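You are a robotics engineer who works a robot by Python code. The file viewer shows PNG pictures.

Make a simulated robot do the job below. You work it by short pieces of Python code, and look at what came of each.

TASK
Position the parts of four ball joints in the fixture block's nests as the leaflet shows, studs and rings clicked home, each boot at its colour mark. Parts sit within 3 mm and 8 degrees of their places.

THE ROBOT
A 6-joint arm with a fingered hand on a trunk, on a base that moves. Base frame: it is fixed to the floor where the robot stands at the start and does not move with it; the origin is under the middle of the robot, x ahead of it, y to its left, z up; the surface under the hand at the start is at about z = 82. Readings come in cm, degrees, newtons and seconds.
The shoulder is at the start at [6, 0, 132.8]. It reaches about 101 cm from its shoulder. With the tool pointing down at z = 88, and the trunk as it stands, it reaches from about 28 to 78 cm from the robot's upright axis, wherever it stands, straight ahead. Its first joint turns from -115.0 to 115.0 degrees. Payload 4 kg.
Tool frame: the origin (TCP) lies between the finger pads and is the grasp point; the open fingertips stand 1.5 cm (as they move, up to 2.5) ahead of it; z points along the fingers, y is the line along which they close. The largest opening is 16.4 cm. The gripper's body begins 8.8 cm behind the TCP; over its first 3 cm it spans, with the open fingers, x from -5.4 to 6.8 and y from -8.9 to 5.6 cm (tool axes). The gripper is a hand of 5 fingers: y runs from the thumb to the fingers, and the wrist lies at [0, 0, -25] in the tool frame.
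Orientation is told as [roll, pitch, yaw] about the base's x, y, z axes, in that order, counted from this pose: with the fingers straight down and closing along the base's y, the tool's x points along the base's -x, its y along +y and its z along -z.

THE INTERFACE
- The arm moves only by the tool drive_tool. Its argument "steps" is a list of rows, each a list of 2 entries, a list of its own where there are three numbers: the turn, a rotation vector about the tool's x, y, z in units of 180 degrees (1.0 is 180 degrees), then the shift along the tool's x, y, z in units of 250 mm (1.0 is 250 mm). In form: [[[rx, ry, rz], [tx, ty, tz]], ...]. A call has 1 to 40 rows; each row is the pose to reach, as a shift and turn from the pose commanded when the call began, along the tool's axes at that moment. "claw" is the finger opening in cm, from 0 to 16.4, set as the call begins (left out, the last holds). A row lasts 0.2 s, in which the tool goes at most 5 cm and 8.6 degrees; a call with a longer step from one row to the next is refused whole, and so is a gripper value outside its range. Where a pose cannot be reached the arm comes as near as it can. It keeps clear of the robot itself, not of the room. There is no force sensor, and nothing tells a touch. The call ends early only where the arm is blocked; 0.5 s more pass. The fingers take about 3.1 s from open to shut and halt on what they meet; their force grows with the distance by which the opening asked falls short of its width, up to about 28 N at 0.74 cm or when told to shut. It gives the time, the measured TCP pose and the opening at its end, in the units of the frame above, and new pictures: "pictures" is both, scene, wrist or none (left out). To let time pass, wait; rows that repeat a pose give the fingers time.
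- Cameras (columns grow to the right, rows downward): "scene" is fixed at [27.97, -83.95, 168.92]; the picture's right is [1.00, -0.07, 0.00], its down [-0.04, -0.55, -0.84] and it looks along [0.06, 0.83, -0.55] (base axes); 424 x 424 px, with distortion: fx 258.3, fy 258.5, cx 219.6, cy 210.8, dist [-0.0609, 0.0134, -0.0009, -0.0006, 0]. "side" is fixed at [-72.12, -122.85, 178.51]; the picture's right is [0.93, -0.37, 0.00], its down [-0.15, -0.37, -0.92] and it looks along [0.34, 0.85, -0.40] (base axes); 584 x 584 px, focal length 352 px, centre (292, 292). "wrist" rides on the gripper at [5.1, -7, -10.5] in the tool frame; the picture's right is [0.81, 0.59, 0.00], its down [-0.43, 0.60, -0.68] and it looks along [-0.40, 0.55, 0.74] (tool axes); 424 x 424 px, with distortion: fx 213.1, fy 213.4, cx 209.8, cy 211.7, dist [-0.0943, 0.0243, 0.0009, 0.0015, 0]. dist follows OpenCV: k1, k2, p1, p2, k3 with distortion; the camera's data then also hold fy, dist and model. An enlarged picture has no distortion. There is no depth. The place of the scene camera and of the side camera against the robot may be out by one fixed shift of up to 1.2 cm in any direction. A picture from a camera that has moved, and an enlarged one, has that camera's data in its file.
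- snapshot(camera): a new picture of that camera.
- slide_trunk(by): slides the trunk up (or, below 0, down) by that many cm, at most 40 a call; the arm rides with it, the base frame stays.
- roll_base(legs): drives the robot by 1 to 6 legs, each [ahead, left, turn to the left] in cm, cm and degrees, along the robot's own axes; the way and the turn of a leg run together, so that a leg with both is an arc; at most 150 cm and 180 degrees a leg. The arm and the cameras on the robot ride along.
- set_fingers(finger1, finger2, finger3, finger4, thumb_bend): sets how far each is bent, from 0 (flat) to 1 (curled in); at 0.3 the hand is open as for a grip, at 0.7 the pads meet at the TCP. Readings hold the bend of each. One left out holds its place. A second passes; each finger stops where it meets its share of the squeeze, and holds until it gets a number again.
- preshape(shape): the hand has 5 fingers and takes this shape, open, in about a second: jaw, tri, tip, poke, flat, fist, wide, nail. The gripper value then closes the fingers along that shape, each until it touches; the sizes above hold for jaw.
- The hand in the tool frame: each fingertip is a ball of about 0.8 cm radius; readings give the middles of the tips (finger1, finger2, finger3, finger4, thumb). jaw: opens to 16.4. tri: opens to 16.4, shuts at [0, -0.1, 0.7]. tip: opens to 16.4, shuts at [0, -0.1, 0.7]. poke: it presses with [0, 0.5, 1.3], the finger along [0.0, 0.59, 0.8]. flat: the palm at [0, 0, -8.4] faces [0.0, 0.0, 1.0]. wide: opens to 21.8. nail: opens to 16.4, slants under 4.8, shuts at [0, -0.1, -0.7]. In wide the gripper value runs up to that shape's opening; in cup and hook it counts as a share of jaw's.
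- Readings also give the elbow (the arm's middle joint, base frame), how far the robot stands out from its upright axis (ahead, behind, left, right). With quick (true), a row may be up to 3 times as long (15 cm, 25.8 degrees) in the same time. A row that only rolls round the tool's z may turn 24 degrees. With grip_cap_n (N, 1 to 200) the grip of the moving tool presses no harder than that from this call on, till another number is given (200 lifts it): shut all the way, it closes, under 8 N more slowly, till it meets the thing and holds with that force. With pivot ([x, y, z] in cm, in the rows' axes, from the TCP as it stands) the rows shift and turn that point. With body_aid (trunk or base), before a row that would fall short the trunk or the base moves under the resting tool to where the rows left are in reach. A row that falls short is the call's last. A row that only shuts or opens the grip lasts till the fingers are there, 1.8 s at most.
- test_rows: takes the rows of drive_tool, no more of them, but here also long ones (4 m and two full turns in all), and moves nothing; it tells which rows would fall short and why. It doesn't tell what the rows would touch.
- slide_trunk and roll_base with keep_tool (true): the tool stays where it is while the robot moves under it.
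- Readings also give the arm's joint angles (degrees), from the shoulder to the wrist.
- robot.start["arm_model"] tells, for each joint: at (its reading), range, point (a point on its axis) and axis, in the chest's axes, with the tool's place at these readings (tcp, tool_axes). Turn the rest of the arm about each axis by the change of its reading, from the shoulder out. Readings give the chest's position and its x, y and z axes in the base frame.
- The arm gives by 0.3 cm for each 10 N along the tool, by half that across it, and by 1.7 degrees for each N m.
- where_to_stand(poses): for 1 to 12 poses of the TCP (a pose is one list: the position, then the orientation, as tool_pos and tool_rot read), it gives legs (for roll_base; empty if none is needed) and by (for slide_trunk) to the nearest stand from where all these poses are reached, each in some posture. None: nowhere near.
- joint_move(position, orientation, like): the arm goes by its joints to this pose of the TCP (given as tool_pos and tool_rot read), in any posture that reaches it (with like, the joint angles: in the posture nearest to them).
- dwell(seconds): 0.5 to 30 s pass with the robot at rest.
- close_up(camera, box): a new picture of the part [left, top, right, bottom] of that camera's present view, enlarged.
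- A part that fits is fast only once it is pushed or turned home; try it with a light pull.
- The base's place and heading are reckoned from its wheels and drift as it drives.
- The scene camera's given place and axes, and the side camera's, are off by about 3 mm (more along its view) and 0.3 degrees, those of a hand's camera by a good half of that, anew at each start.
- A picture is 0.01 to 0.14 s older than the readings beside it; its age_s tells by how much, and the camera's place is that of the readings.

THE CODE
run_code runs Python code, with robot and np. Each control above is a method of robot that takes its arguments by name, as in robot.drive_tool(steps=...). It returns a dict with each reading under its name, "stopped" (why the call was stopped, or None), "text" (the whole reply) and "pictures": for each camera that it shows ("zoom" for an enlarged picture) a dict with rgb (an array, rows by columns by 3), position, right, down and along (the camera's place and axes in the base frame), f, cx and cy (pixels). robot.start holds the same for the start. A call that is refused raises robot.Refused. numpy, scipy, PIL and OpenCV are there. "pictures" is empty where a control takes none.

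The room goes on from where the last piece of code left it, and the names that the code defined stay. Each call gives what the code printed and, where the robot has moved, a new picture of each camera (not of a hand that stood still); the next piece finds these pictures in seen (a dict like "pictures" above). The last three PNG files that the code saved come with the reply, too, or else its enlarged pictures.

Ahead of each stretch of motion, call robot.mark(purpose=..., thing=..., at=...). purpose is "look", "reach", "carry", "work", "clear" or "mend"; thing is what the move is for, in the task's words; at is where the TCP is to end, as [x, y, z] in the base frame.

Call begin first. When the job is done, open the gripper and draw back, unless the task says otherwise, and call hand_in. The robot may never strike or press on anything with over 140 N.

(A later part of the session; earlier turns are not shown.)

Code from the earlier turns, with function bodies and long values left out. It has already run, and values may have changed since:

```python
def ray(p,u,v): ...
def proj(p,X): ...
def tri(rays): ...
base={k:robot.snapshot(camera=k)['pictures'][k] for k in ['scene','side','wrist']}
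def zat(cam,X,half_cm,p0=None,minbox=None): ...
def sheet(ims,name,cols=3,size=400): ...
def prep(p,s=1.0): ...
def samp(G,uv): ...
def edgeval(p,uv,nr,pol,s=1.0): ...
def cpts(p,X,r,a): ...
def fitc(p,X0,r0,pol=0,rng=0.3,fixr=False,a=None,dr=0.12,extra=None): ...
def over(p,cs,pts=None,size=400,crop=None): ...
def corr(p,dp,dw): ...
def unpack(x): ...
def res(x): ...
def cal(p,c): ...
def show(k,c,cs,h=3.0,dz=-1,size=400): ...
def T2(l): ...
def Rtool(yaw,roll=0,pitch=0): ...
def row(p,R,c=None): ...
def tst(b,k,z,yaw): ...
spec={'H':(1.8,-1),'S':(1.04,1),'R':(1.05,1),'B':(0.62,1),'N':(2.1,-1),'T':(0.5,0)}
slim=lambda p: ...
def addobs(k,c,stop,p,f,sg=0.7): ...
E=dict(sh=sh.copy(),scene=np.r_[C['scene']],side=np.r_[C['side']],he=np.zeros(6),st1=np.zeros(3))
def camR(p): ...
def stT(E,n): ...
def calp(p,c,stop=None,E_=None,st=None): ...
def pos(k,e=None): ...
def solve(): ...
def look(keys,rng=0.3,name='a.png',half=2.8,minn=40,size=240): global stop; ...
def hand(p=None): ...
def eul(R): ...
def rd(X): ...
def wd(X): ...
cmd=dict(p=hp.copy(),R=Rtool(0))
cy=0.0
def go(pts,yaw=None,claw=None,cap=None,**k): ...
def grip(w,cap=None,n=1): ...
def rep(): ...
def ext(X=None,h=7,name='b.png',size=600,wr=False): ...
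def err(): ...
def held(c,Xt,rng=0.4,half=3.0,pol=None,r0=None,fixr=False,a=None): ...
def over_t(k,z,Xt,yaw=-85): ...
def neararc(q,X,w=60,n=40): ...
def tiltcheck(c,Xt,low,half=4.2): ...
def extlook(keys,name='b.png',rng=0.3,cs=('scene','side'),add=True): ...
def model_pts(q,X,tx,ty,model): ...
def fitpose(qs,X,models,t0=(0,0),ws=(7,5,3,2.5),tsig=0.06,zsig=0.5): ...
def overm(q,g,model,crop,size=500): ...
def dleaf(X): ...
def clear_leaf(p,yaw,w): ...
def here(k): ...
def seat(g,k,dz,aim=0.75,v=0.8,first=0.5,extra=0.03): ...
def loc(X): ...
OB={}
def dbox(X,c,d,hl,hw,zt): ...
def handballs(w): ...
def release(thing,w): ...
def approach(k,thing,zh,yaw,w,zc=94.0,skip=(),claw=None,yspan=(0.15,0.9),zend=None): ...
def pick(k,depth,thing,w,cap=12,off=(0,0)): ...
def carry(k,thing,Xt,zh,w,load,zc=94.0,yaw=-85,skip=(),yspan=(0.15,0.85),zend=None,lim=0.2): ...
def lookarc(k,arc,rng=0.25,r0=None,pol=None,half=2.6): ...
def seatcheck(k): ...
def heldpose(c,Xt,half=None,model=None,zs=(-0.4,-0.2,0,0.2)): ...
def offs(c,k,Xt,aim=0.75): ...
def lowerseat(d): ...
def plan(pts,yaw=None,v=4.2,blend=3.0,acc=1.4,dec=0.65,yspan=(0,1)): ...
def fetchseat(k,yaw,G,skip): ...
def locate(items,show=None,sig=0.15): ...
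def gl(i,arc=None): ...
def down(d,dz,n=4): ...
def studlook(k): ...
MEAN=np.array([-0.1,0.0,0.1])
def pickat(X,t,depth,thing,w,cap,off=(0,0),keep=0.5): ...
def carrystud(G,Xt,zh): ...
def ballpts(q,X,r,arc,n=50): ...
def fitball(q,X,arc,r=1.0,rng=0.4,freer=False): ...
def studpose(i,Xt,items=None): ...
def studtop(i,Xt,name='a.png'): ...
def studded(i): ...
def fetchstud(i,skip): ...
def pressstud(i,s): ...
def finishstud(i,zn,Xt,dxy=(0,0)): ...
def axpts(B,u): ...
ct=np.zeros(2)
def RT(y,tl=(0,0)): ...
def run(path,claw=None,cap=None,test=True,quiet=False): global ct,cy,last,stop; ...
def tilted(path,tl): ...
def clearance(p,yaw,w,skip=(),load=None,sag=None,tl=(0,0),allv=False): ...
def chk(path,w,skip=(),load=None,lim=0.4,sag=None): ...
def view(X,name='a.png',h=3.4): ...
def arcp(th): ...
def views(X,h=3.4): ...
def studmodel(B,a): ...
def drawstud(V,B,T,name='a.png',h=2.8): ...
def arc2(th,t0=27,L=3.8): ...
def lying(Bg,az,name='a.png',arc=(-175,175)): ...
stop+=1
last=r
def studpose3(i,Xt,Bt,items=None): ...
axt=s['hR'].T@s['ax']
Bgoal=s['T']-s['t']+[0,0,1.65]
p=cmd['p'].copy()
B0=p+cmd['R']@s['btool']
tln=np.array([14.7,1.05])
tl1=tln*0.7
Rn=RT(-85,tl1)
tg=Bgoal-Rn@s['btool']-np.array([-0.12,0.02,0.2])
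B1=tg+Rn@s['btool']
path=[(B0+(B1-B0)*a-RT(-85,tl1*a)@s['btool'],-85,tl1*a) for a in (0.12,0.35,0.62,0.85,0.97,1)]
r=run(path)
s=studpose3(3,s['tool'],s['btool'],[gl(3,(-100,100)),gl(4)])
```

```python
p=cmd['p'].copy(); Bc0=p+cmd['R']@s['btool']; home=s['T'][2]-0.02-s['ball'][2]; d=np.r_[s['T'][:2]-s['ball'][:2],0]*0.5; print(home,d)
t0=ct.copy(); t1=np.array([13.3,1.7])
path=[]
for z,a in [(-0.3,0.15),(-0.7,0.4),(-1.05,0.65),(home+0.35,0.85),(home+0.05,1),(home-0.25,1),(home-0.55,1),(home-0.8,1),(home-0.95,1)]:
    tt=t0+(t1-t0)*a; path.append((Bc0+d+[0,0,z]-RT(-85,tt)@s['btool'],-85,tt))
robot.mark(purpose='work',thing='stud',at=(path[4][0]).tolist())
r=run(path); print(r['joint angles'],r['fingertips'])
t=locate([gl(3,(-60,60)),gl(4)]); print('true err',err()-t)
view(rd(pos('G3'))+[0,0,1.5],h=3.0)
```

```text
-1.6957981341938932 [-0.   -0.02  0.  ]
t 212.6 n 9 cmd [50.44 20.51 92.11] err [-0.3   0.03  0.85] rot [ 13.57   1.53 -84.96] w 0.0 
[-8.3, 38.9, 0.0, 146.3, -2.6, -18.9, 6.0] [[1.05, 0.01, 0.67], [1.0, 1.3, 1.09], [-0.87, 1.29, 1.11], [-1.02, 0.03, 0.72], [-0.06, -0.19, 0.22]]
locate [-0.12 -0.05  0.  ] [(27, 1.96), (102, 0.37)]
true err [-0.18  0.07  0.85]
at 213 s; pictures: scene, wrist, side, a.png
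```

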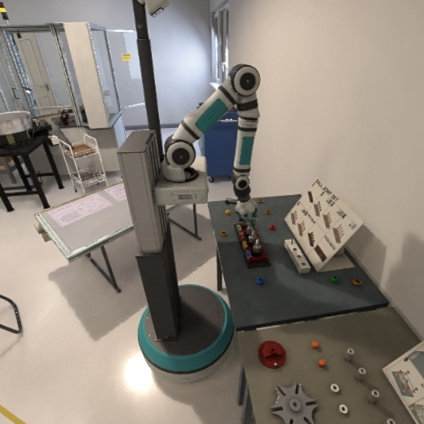

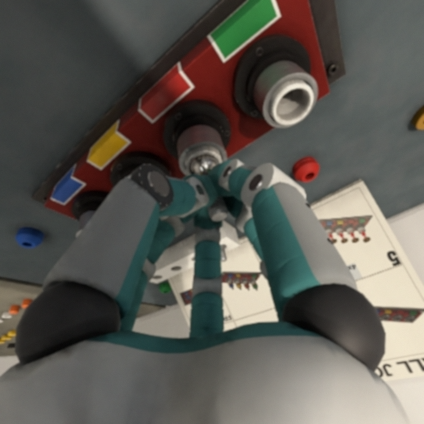

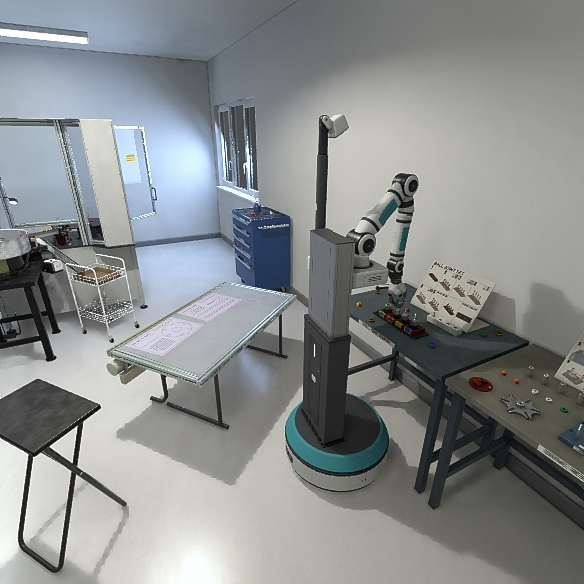

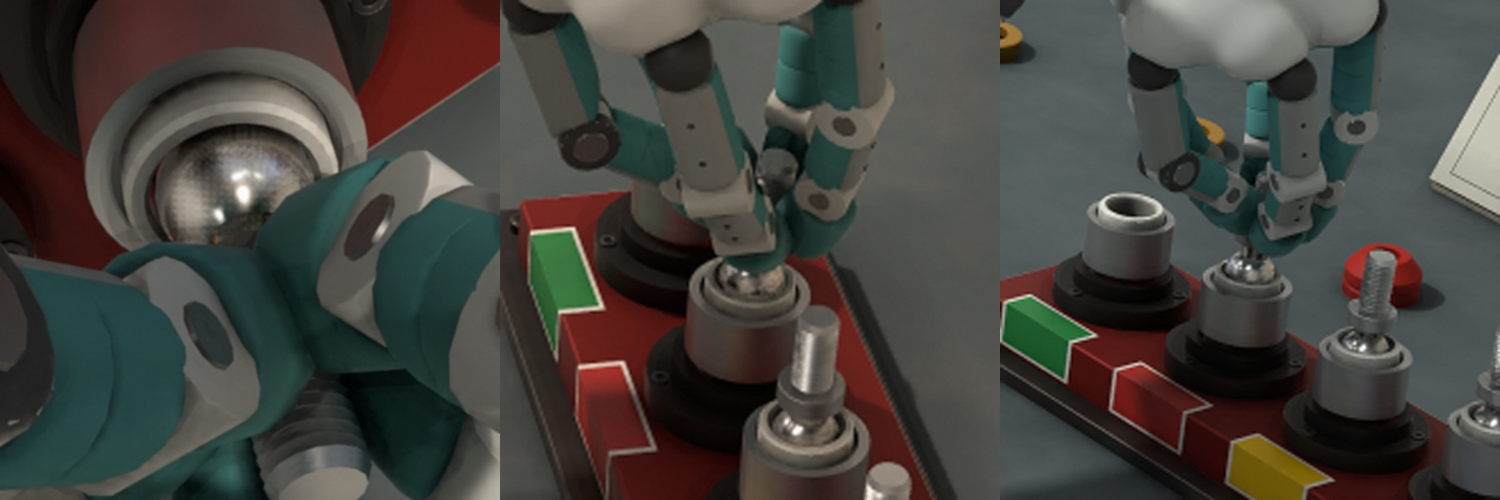

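```python
G3r=rd(pos('G3')); V=views(G3r+[0,0,3],3.6); sheet(V,'a.png',3,500)
bw=fitball(V[0],pos('G3')+[0,0,0.4],(-60,60),rng=0.4); bs=fitball(V[2],pos('G3')+[0,0,0.4],(70,290),rng=0.4)
print(tri([ray(V[0],*proj(V[0],bw['X'])),ray(V[2],*proj(V[2],bs['X']))]),pos('G3'))
k=[p['rgb'].shape[0]/500 for p in V]
for dx in (0,0.5,1.0): print(dx,[proj(q,pos('G3')+[dx,0,4.7])/kk for q,kk in zip(V,k)])
```

```text
(array([50.49, 20.28, 89.64]), [0.04, 0.04]) [50.31 20.25 89.24]
0 [array([270.96, 344.05]), array([252.74, 201.61]), array([254.88, 212.94])]
0.5 [array([288.25, 360.4 ]), array([269.68, 200.93]), array([264.94, 211.01])]
1.0 [array([304.62, 375.89]), array([286.61, 200.25]), array([274.98, 209.07])]
at 213 s; pictures: a.png
```

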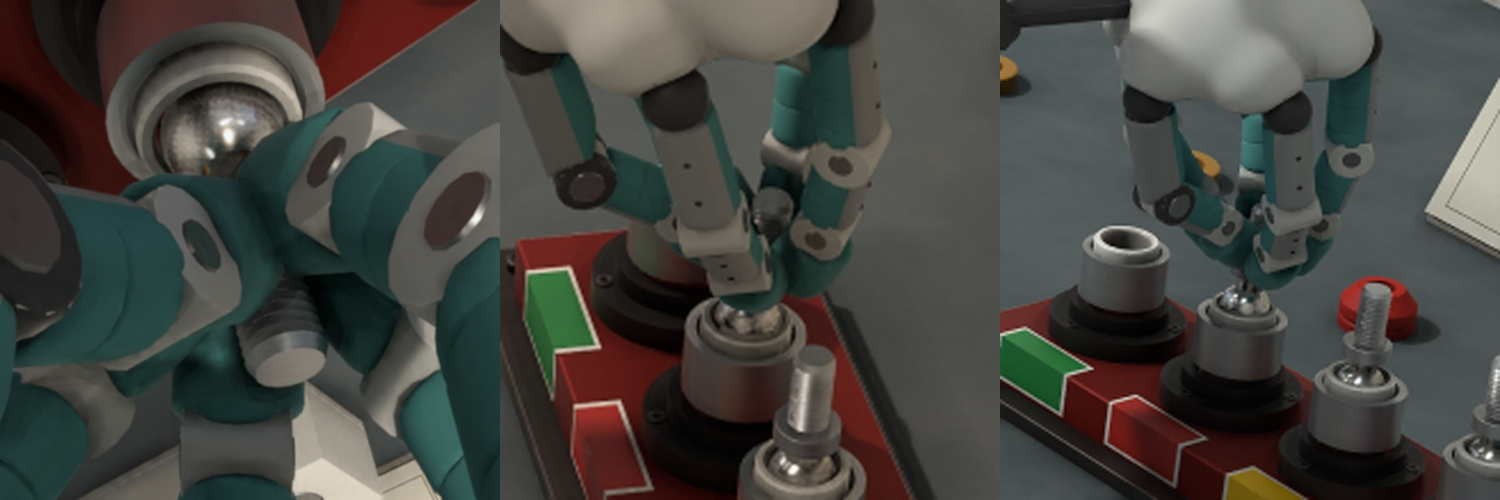

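```python
p=cmd['p'].copy(); t0=ct.copy(); t1=np.array([11.8,1.4])
r=run([(p+[-0.27*a,0,z],-85,t0+(t1-t0)*a) for a,z in [(0.5,-0.03),(1,-0.12),(1,-0.32),(1,-0.5),(1,-0.62)]]); print(r['joint angles'],r['fingertips'])
t=locate([gl(4)]); print('true err',err()-t)
V=views(G3r+[0,0,2.5],3.4); sheet(V,'a.png',3,500); k=[p['rgb'].shape[0]/500 for p in V]
for dx in (0,0.5): print(dx,[proj(q,pos('G3')+[dx,0,4.4])/kk for q,kk in zip(V,k)])
```

```text
t 214.0 n 5 cmd [50.17 20.51 91.49] err [-0.22 -0.02  1.01] rot [ 12.     1.45 -84.95] w 0.0 
[-8.5, 39.5, 0.0, 145.5, -2.6, -16.9, 6.2] [[1.22, 0.0, 0.85], [0.99, 1.2, 1.01], [-0.86, 1.25, 1.13], [-1.19, -0.1, 0.76], [0.03, -0.42, 0.58]]
locate [-0.01 -0.1  -0.03] [(102, 0.23)]
true err [-0.22  0.08  1.05]
0 [array([273.04, 360.11]), array([253.64, 197.09]), array([256.03, 208.6 ])]
0.5 [array([291.43, 378.07]), array([270.55, 196.41]), array([266.08, 206.65])]
at 214 s; pictures: scene, wrist, side, a.png
```

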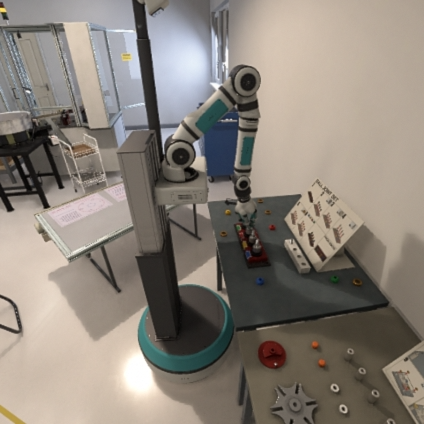

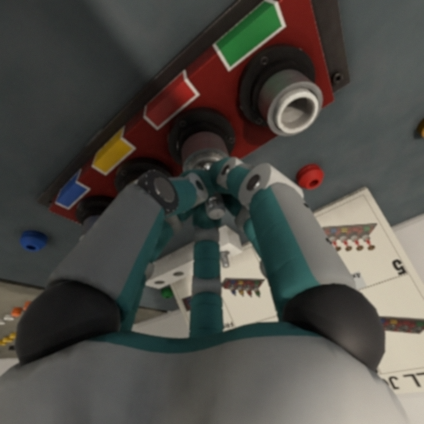

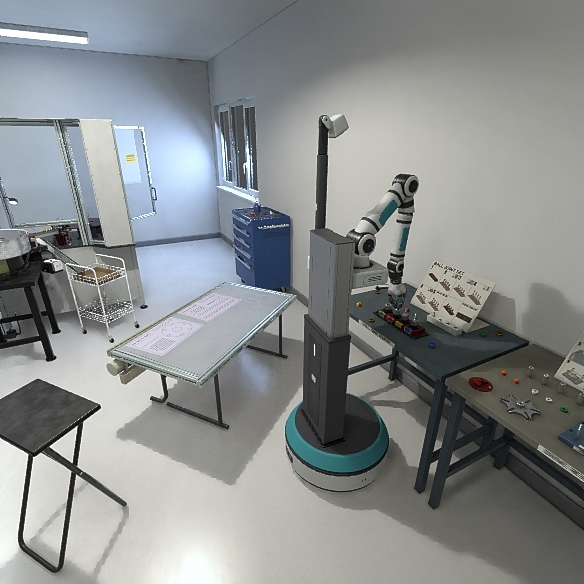

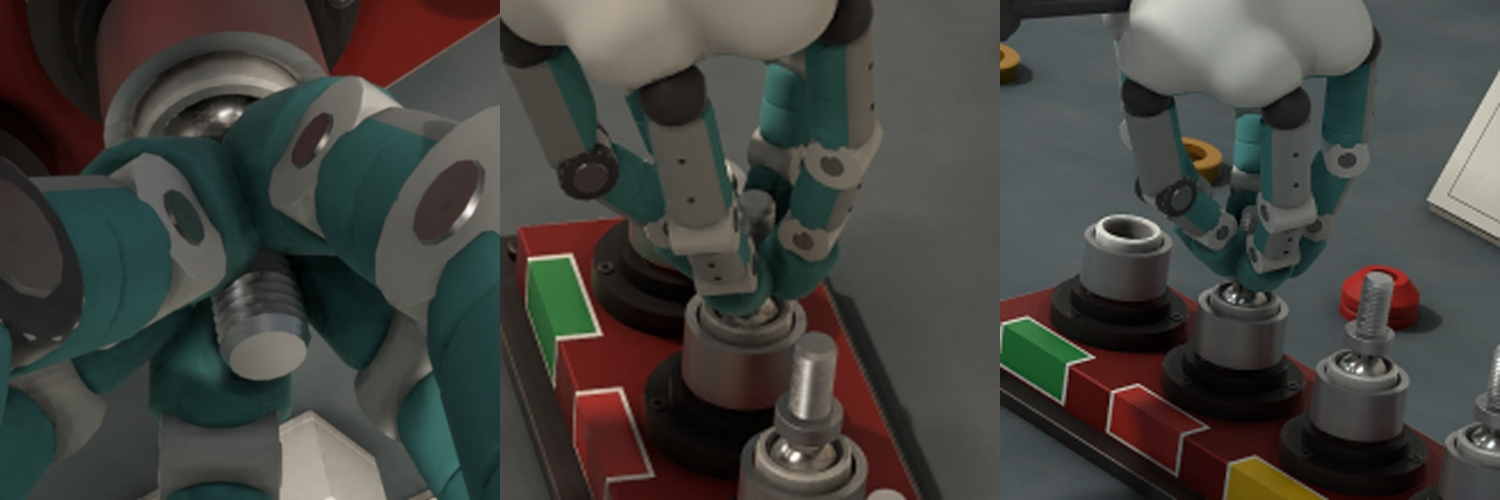

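```python
p=cmd['p'].copy(); zn=p[2]+0.95
r=run([(np.r_[p[:2]+[0.03,0],z],cy) for z in (zn-0.4,zn+0.1,zn+0.5)]); print(r['joint angles'],r['fingertips'])
V=views(G3r+[0,0,2.0],2.8); sheet(V,'a.png',3,500)
```

```text
t 215.0 n 3 cmd [50.2  20.51 92.94] err [-0.04  0.31  0.14] rot [ 11.7    1.43 -84.99] w 0.0 
[-8.6, 38.1, 0.0, 145.6, -2.8, -15.4, 6.5] [[1.09, -0.55, 0.88], [1.09, 0.96, 0.95], [-0.8, 0.87, 0.99], [-1.04, -0.34, 0.77], [-0.02, -0.96, 0.64]]
at 215 s; pictures: scene, wrist, side, a.png
```

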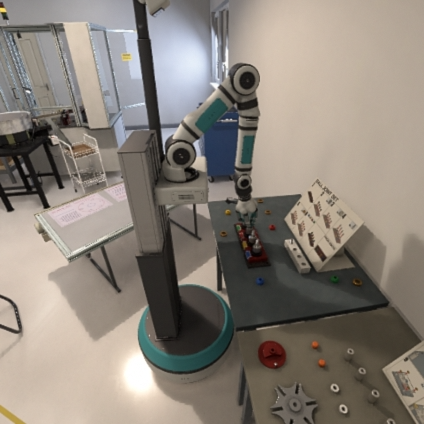

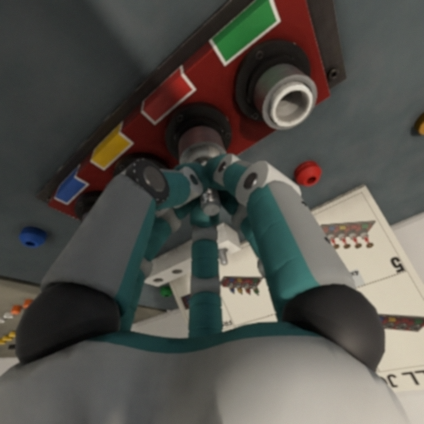

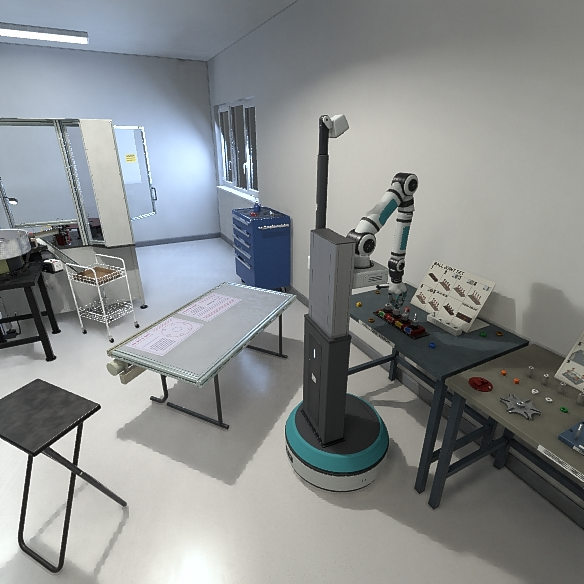

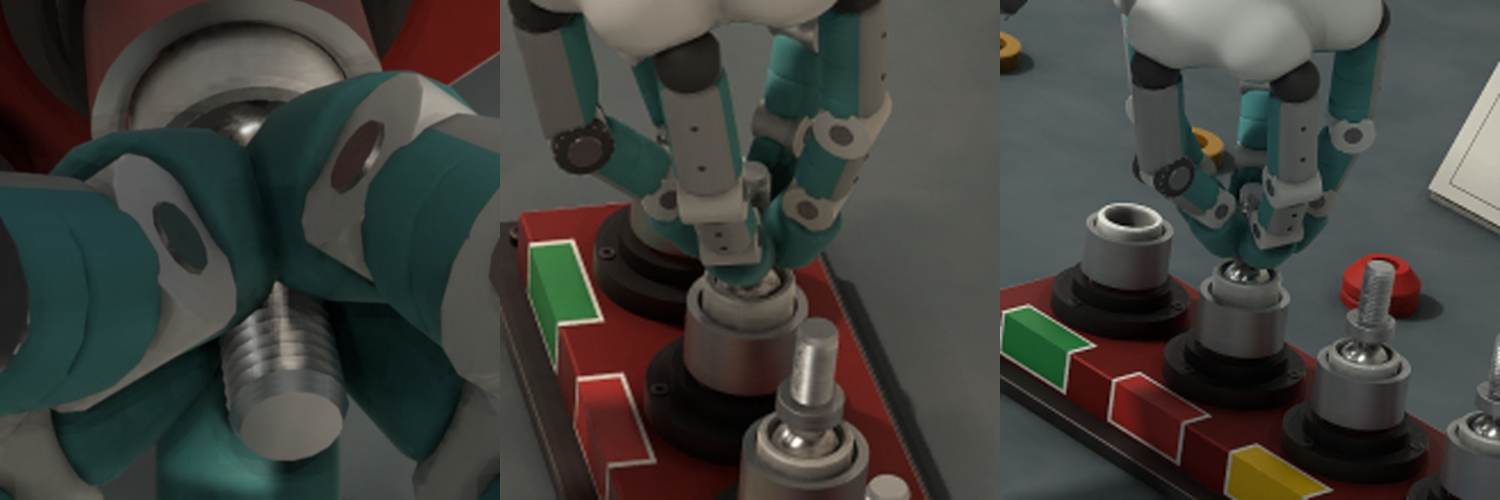

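```python
p=cmd['p'].copy(); run([(np.r_[p[:2]+[0,-0.03],z],cy) for z in (zn+0.1,zn-0.25)])
robot.mark(purpose='clear',thing='stud',at=(cmd['p']+[0,0,4]).tolist())
def setf(*b):
    global stop,last
    r=robot.set_fingers(**dict(zip(['finger1','finger2','finger3','finger4','thumb_bend'],b))); stop+=1; last=r; print('t',r['t'],'r',[round(float(np.hypot(*f[:2])),2) for f in r['fingertips']],'z',[f[2] for f in r['fingertips']],r['bend']); return r
setf(.615,.615,.615,.615,.615); studded(3)
view(G3r+[0,0,2.5],'b.png',3.0)
X=rd(pos('T4')); p=cmd['p'].copy(); X[:2]+=[0.1,0.05]
path=plan([[p[0]+0.2,p[1],97.3],[X[0],X[1],95.0],[X[0],X[1],90.5]],-85,blend=2.0,acc=0.9)
t0=ct.copy(); path=[(q,y,t0*np.clip(1-(q[2]-p[2])/2.6,0,1) if i<4 else t0*0) for i,(q,y) in enumerate(path)]
print([(q.round(1).tolist(),t[0].round(1)) for q,y,t in path[:6]]); print(robot.test_rows(steps=[row(q,RT(y,t)) for q,y,t in path])['text'][:200])
```

```text
t 215.7 n 2 cmd [50.2  20.48 92.19] err [-0.21  0.01  0.47] rot [ 11.86   1.34 -85.04] w 0.0 
t 217.0 r [2.69, 2.66, 2.76, 2.65, 2.62] z [0.68, 0.83, 0.78, 0.71, 0.71] [0.61, 0.6, 0.6, 0.61, 0.61]
[([50.2, 20.5, 92.7], np.float64(9.4)), ([50.3, 20.5, 94.1], np.float64(3.2)), ([50.5, 20.4, 96.2], np.float64(0.0)), ([52.9, 19.5, 97.0], np.float64(0.0)), ([56.4, 18.1, 96.6], np.float64(0.0)), ([60.1, 16.6, 96.2], np.float64(0.0))]
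every row is in reach
fingertips at the last pose, as now bent (base frame): [[69.3, 14.9, 89.8], [72.4, 14.3, 89.7], [72.7, 11.1, 89.7], [69.8, 9.9, 89.8], [67.8, 12.2, 89.8]]
at 217 s; pictures: scene, wrist, side, b.png
```

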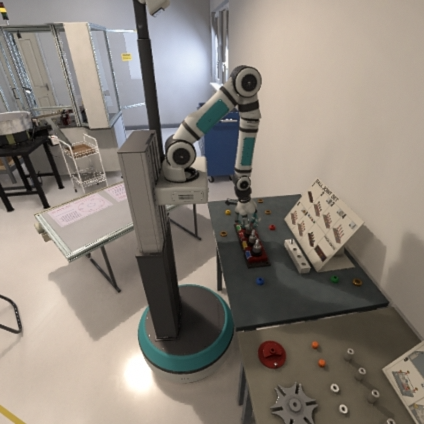

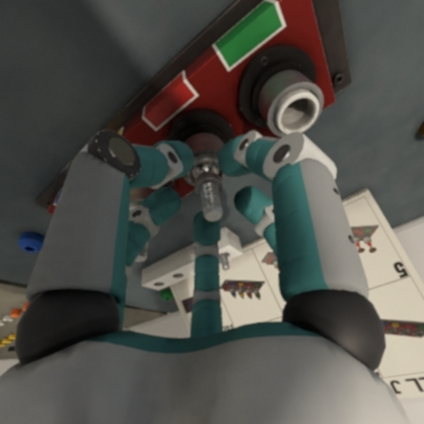

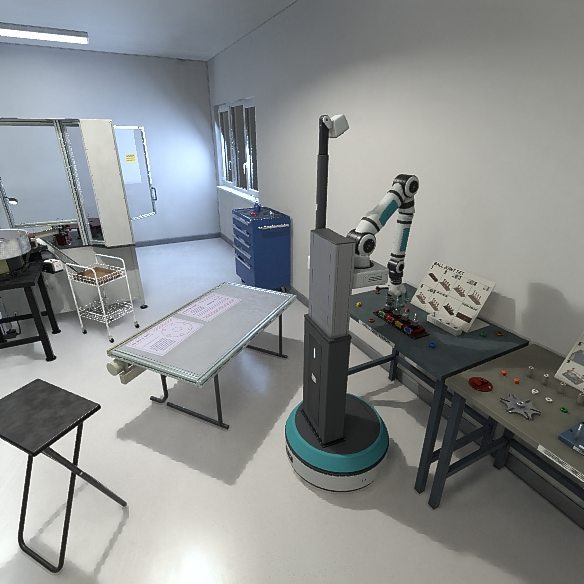

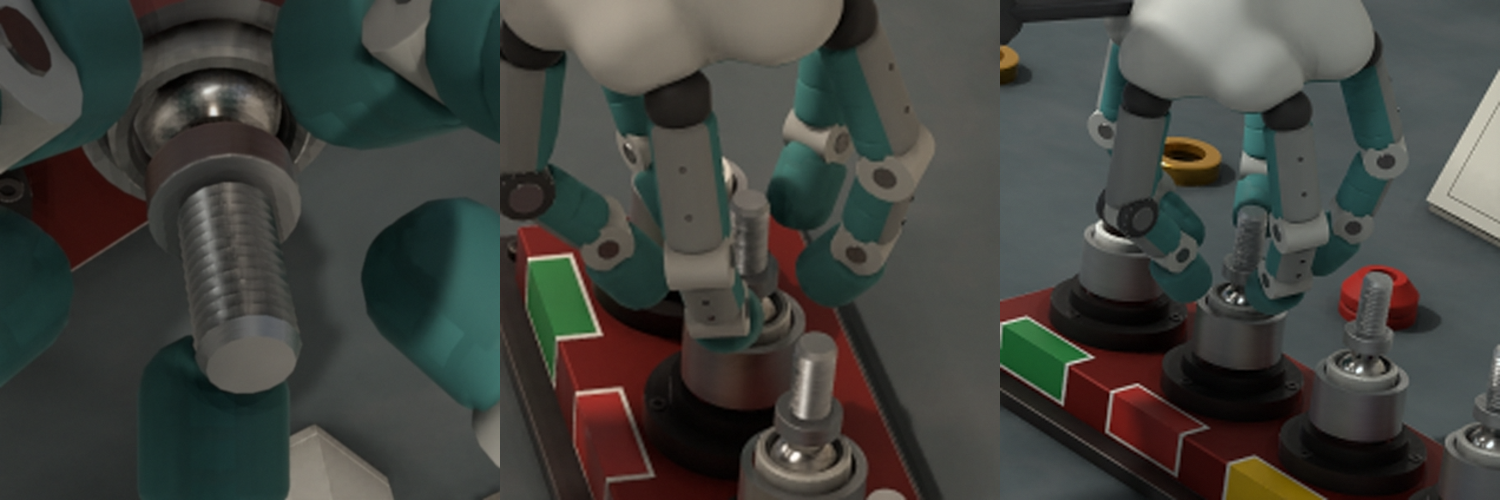

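```python
robot.mark(purpose='reach',thing='stud',at=[X[0],X[1],87.5]); run(path)
look(['T4'],rng=0.25,half=1.5,name='a.png'); solve(); X=here('T4'); t=X-rd(pos('T4')); print(X,'true err',err()-t)
e=0.5*(err()-t)+0.5*MEAN; tg=X-t+[0,0,-1.15+0.68]-e; h=cmd['p'][2]-tg[2]
go([tg+[0,0,h*0.55],tg],v=2.2)
p0=robot.snapshot(camera='wrist')['pictures']['wrist']; hp,hR=hand(p0); q0=calp(p0,'wrist',None,st=0); X=rd(pos('T4')); q=calp(zat('wrist',X-[0,0,1],2.2,q0),'wrist',None,st=0)
f=fitc(q,X,0.495,0,rng=0.35,dr=0.02); print('stud top in tool',hR.T@(f['X']-hp),f['r'],f['n'])
spec['U']=(0.495,0); E['cU']=np.array([93.63,0.495])
for i in (1,2,3): E['pU%d'%i]=E['pG%d'%i].copy()
extlook(['U1','U2','U3'],add=False,rng=0.25)
```

```text
t 220.0 n 13 cmd [70.57 12.52 90.5 ] err [-0.1  -0.17 -0.02] rot [  0.01  -0.17 -85.1 ] w 1.61 
T4 d [-0.1  -0.07] r 0.489 n 64 
[70.39 12.4  88.06] true err [-0.03 -0.12 -0.  ]
t 221.3 n 4 cmd [70.53 12.51 87.56] err [-0.05  0.02  0.02] rot [ -0.03  -0.14 -85.04] w 1.61 
stud top in tool [-0.02 -0.07 -0.5 ] 0.49113779054030166 72
U1 scene d [ 0.03 -0.03] r 0.505 n 76 
U1 side d [ 0.01 -0.03] r 0.494 n 81 
U2 scene d [ 0.05 -0.09] r 0.502 n 83 
U2 side d [ 0.03 -0.09] r 0.506 n 68 
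U3 scene d [-0.14 -0.06] r 0.498 n 82 
U3 side d [-0.15 -0.06] r 0.504 n 90
at 221 s; pictures: scene, wrist, side, a.png, b.png
```

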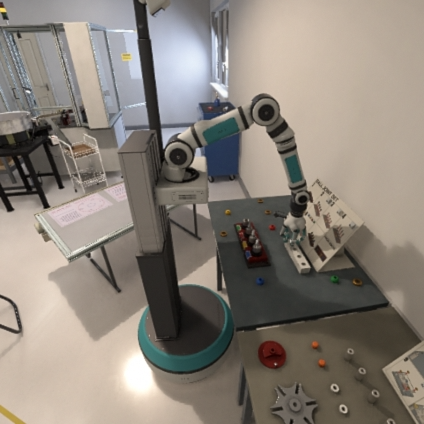

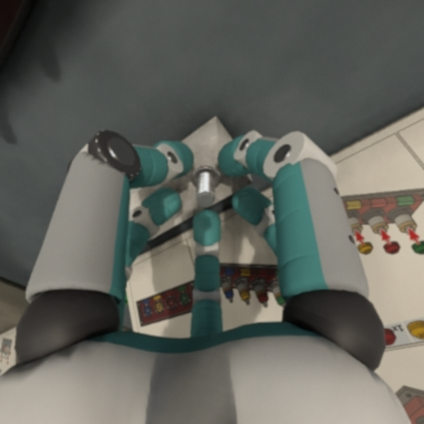

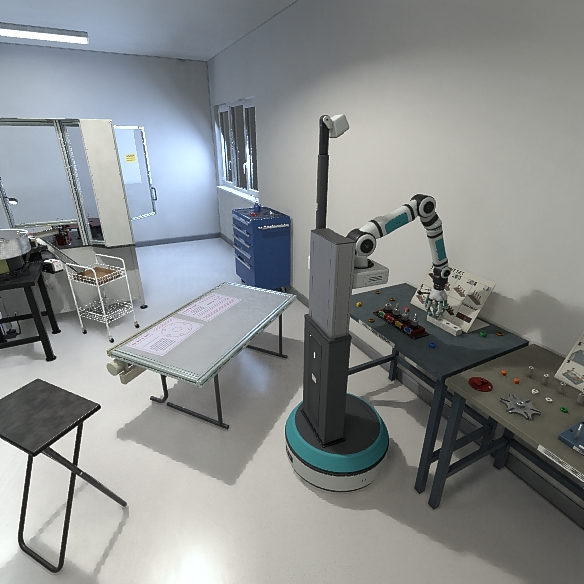

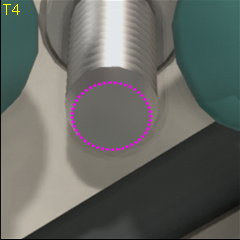

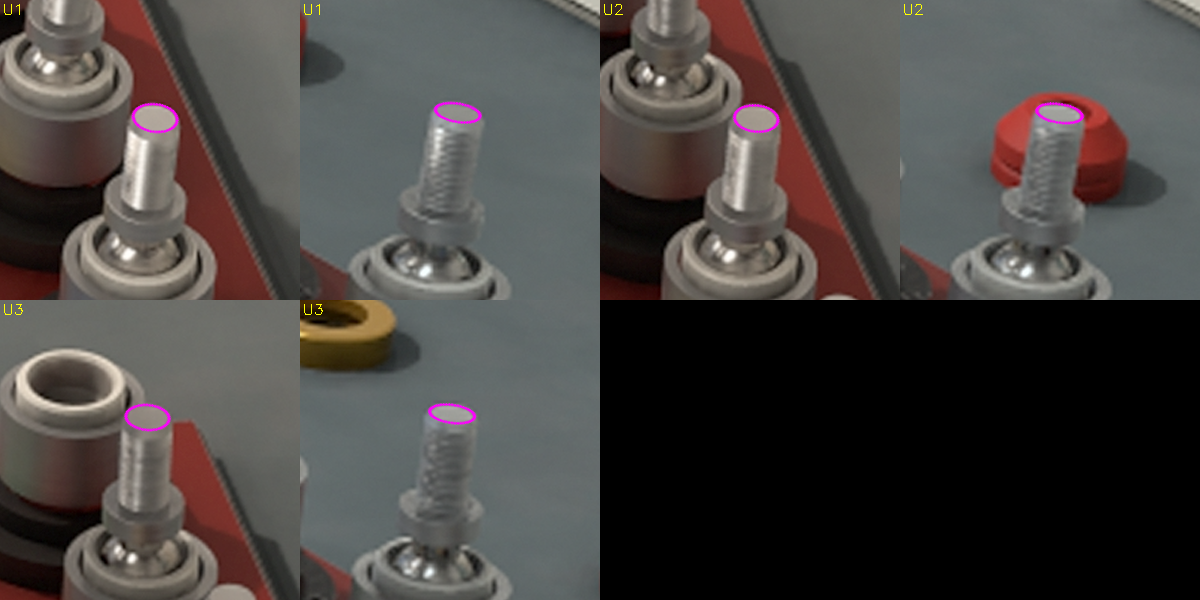

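```python
import inspect
robot.mark(purpose='reach',thing='stud',at=cmd['p'].tolist())
r=setf(.655,.70,.70,.655,.69)
print(r['fingertips'],r['width'])
hp,hR=hand(); X=rd(pos('T4')); print(hR.T@(X-hp))
p0=robot.snapshot(camera='wrist')['pictures']['wrist']; q0=calp(p0,'wrist',None,st=0)
q=calp(zat('wrist',X-[0,0,1.5],3.0,q0),'wrist',None,st=0); top=fitc(q,X,0.49,0,rng=0.5,dr=0.03)
print(top['X'],top['n'],top['r'],hR.T@(top['X']-hp))
view(X-[0,0,1.5],'a.png',3.6)
```

```text
t 222.6 r [1.8, 1.08, 1.24, 1.74, 1.18] z [0.67, 0.9, 0.83, 0.69, 0.86] [0.65, 0.67, 0.67, 0.65, 0.69]
[[1.73, -0.51, 0.67], [0.76, 0.77, 0.9], [-0.79, 0.96, 0.83], [-1.64, -0.59, 0.69], [0.05, -1.18, 0.86]] 0.34
[-0.07  0.   -0.34]
[70.3  12.54 88.08] 49 0.513949194374198 [ 0.03 -0.15 -0.34]
at 223 s; pictures: scene, wrist, side, a.png
```

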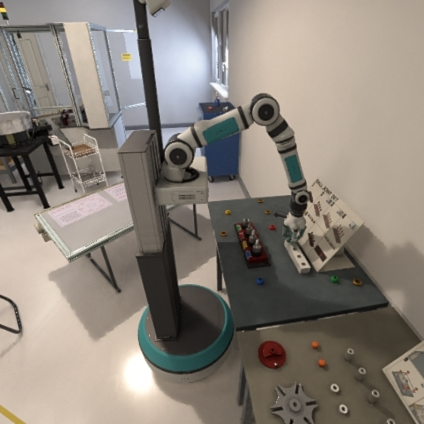

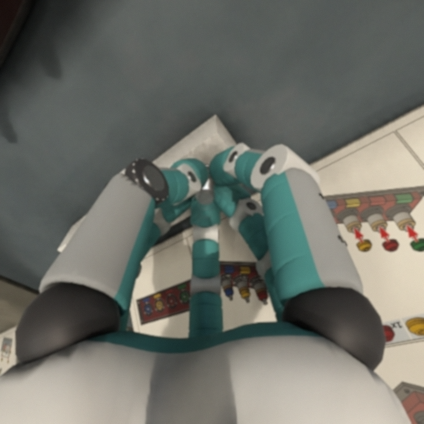

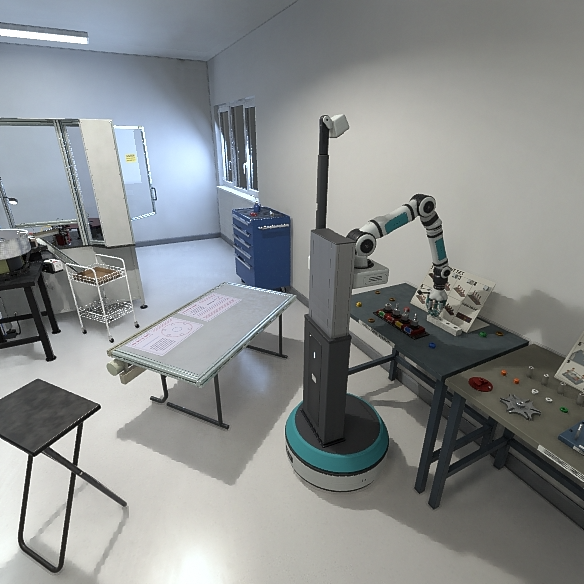

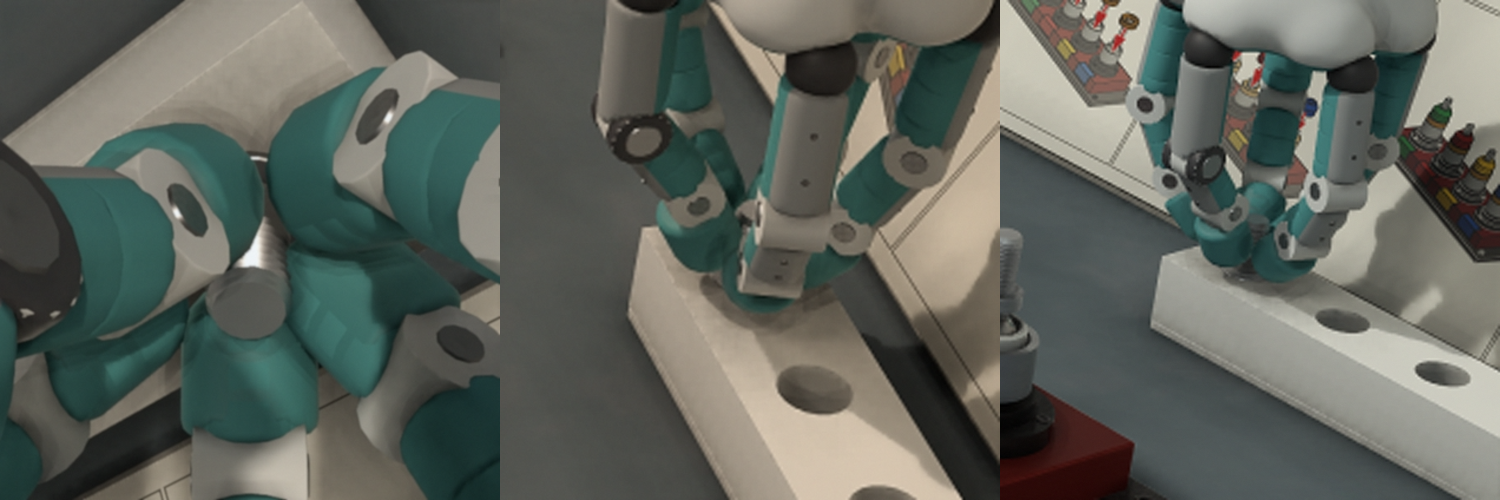

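```python
Xt=np.array([0.02,-0.1,-0.38]); OB.pop('T4',None)
carrystud('G4',Xt,95.6); print(last['fingertips'],last['bend'])
hp,hR=hand(); X=hp+hR@Xt
view(X-[0,0,2.8],'a.png',4.5)
```

```text
least clearance (1.97, 'G3') at 13 of 14
t 225.9 n 14 cmd [50.18 27.74 95.6 ] err [-0.23 -0.04  0.09] rot [ -0.01  -0.09 -85.06] w 0.32 
[[1.7, -0.64, 0.59], [0.57, 0.83, 0.9], [-0.79, 0.96, 0.83], [-1.64, -0.59, 0.69], [-0.01, -1.05, 0.75]] [0.65, 0.67, 0.67, 0.65, 0.69]
at 226 s; pictures: scene, wrist, side, a.png
```

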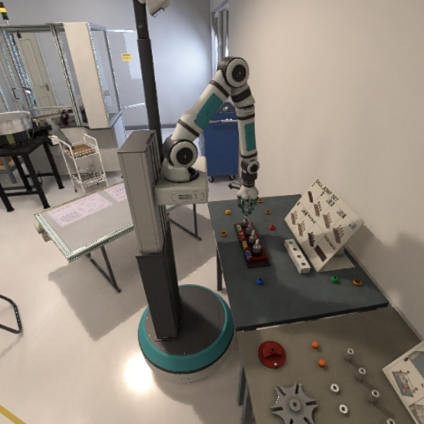

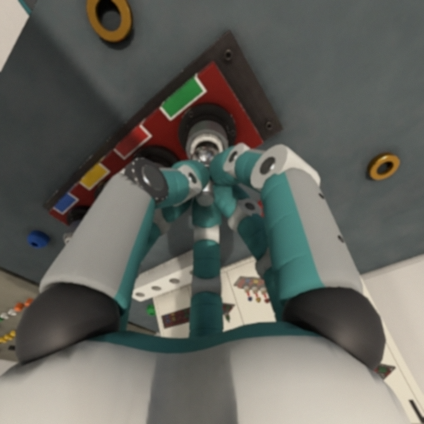

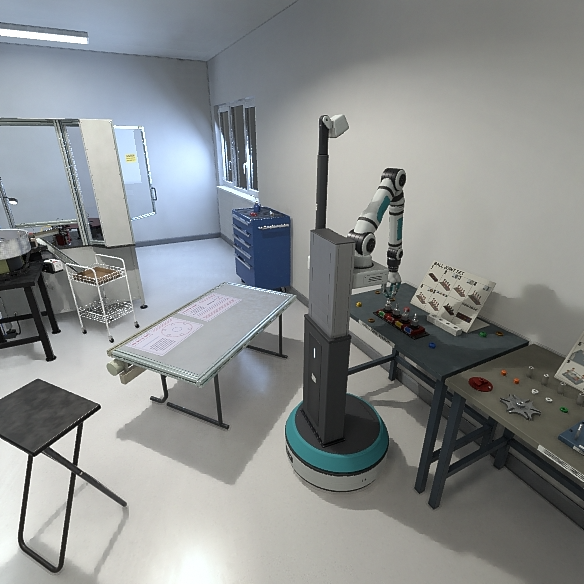

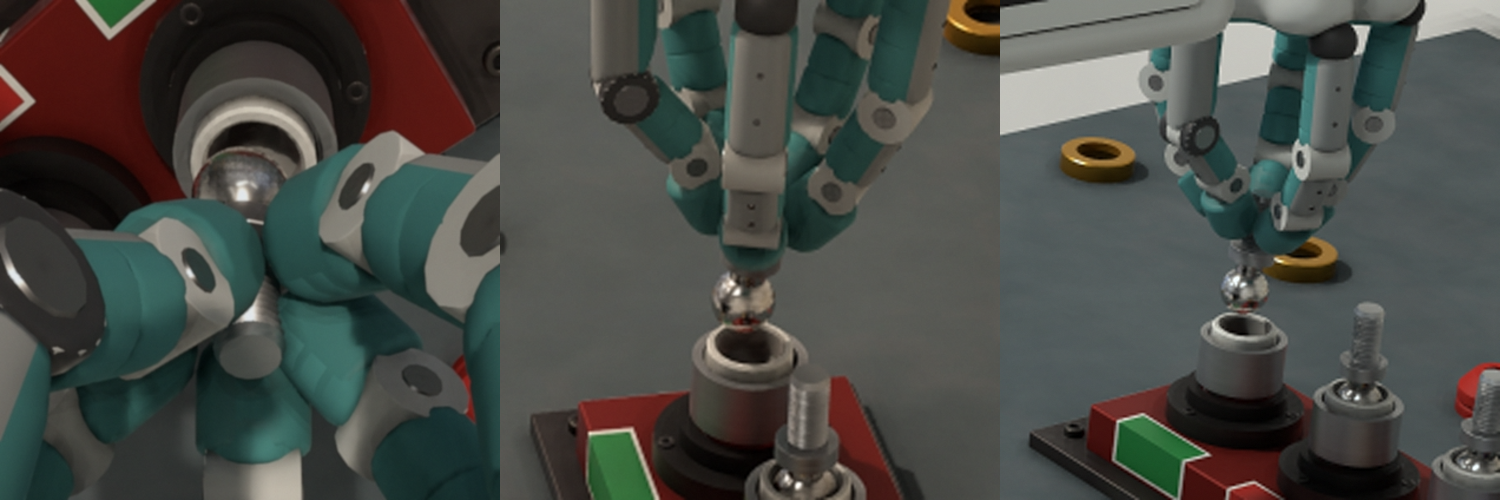

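```python
s=studpose3(4,Xt,np.array([0.1,-0.2,3.98]),items=[gl(4,(-100,100))])
print(s['ball']-s['T'],s['top']-s['T'])
```

```text
locate [-0.07 -0.06  0.05] [(48, 0.17)]
side 22
scene 20
ball [ 44.38  31.2  102.95] [0.0] 35 top [ 42.52  32.47 106.71] 51 lean deg [-24.34  16.62] seat [49.96 27.69 89.29] true err [-0.16  0.02  0.04] tool [  5.38  -6.99 -11.03] [ 3.96 -5.25 -7.27]
[-5.58  3.51 13.66] [-7.44  4.79 17.41]
at 226 s; pictures: a.png
```

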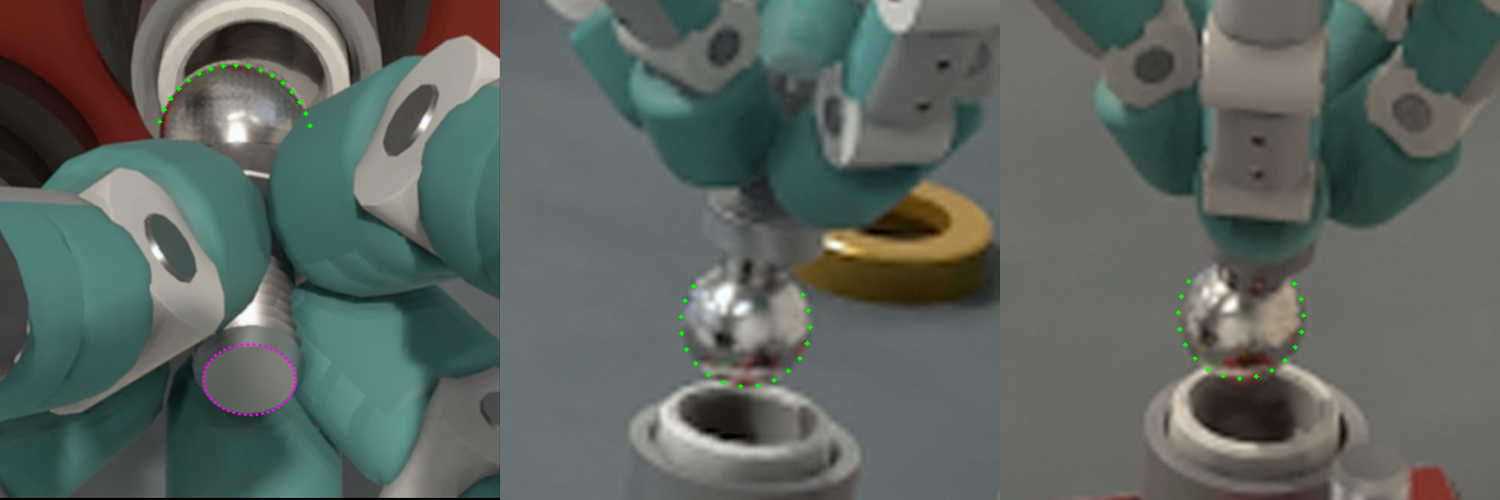

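```python
exec(inspect.getsource(studpose3).replace("bs['n']>22","bs['n']>16"))
s=studpose3(4,Xt,np.array([0.1,-0.2,3.98]),items=[gl(4,(-100,100))])
print(s['ball']-s['T'],s['top']-s['T'])
```

```text
locate [-0.07 -0.06  0.05] [(48, 0.18)]
side 24
scene 20
ball [49.65 27.55 91.54] [0.01, 0.05, 0.04] 35 top [50.05 27.61 95.9 ] 43 lean deg [5.15 0.75] seat [49.96 27.69 89.29] true err [-0.16  0.02  0.04] tool [-0.1   0.09 -0.22] [-0.12 -0.31  4.15]
[-0.3  -0.14  2.25] [ 0.09 -0.08  6.61]
at 226 s; pictures: a.png
```

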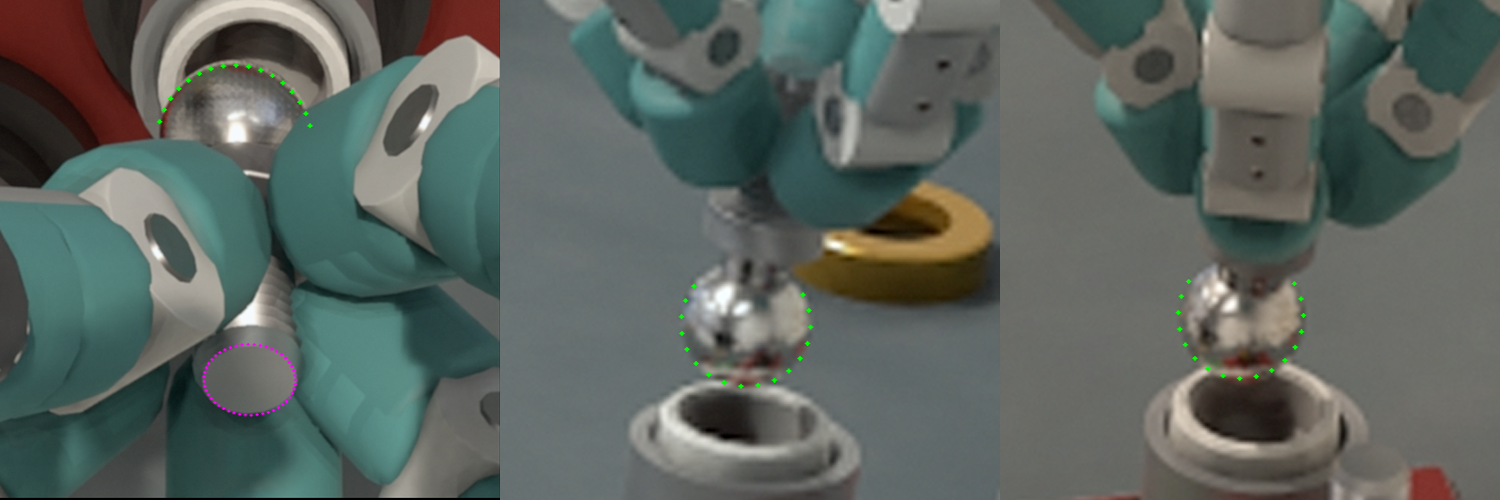

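```python
zn,ok=pressstud(4,s); print(zn,ok,last['fingertips'])
```

```text
[0.28 0.15] [0.04 0.11]
t 228.3 n 10 cmd [50.22 27.85 92.43] err [-0.03 -0.04  0.51] rot [  0.19  -0.11 -85.04] w 0.35 
locate [-0.06 -0.11 -0.03] [(22, 0.16)]
top [50.69 27.31 93.16] r 0.537 69 tool [-0.55  0.46 -0.21] | on axis: height over housing 4.83 side [0.07 0.1 ] true err [0.03 0.07 0.54]
t 229.2 n 3 cmd [50.22 27.85 93.32] err [-0.22  0.15  0.08] rot [  0.06  -0.14 -85.  ] w 0.32 
locate [-0.1   0.08 -0.03] [(22, 0.18)]
top [50.47 27.59 93.62] r 0.535 65 tool [-0.45  0.43 -0.22] | on axis: height over housing 5.06 side [0.05 0.08] true err [-0.13  0.07  0.11]
92.87176716796648 True [[1.7, -0.64, 0.59], [0.62, 0.86, 0.81], [-0.59, 0.92, 0.93], [-1.64, -0.59, 0.69], [0.04, -1.2, 0.79]]
at 229 s; pictures: scene, wrist, side, b.png, c.png
```

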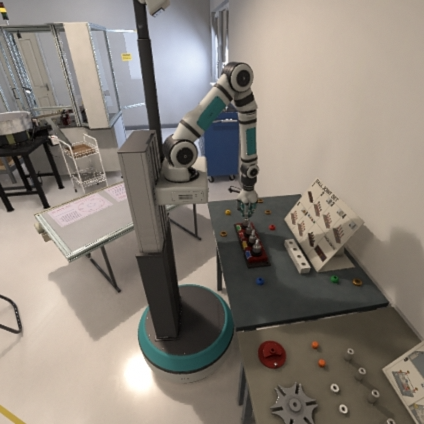

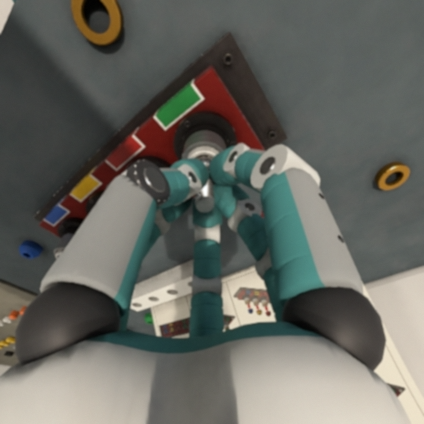

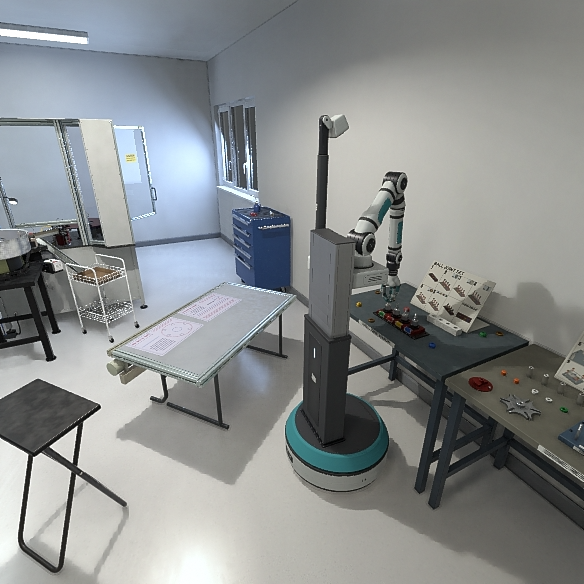

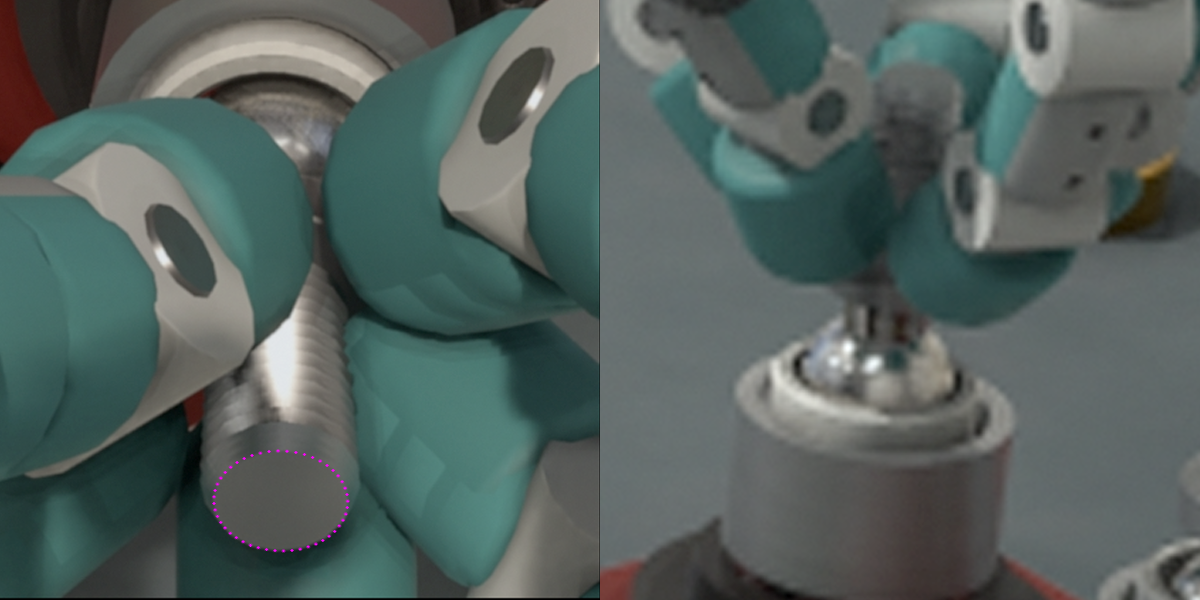

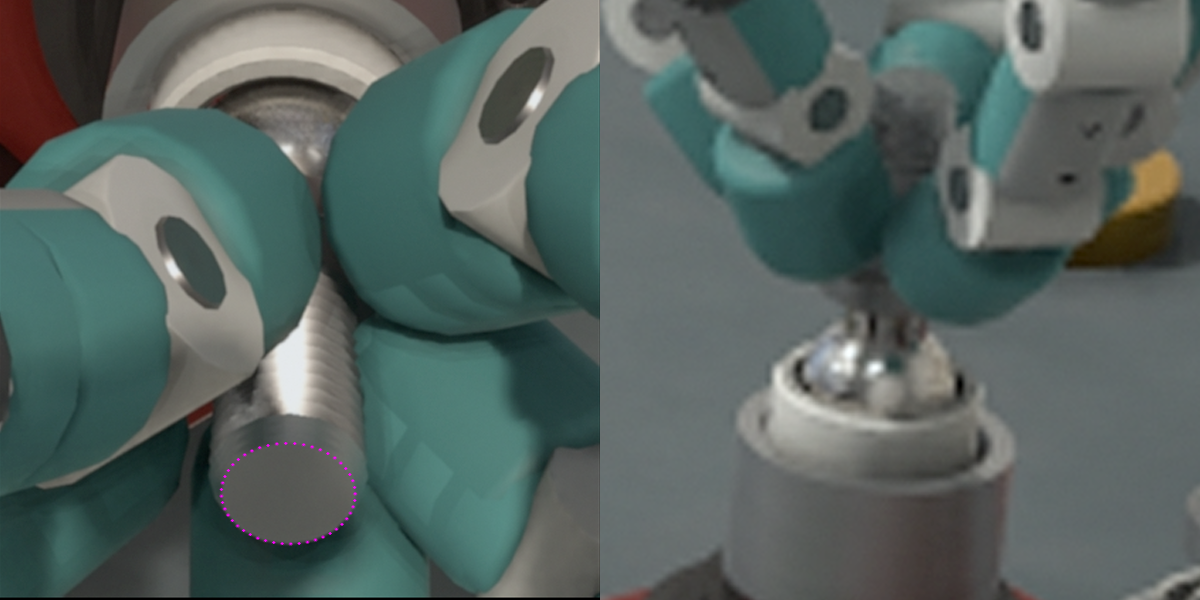

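```python
ims=[]
for c in ('side','scene'):
    for i in (4,3,2):
        X=pos('G%d'%i)+[0,0,0.6]
        q=calp(zat(c,X,2.6,calp(base[c],c)),c)
        ims.append(over(q,[(pos('G%d'%i),1.8)],size=450,crop=(X,2.6)))
sheet(ims,'a.png',3,450)
```

```text
at 229 s; pictures: a.png
```

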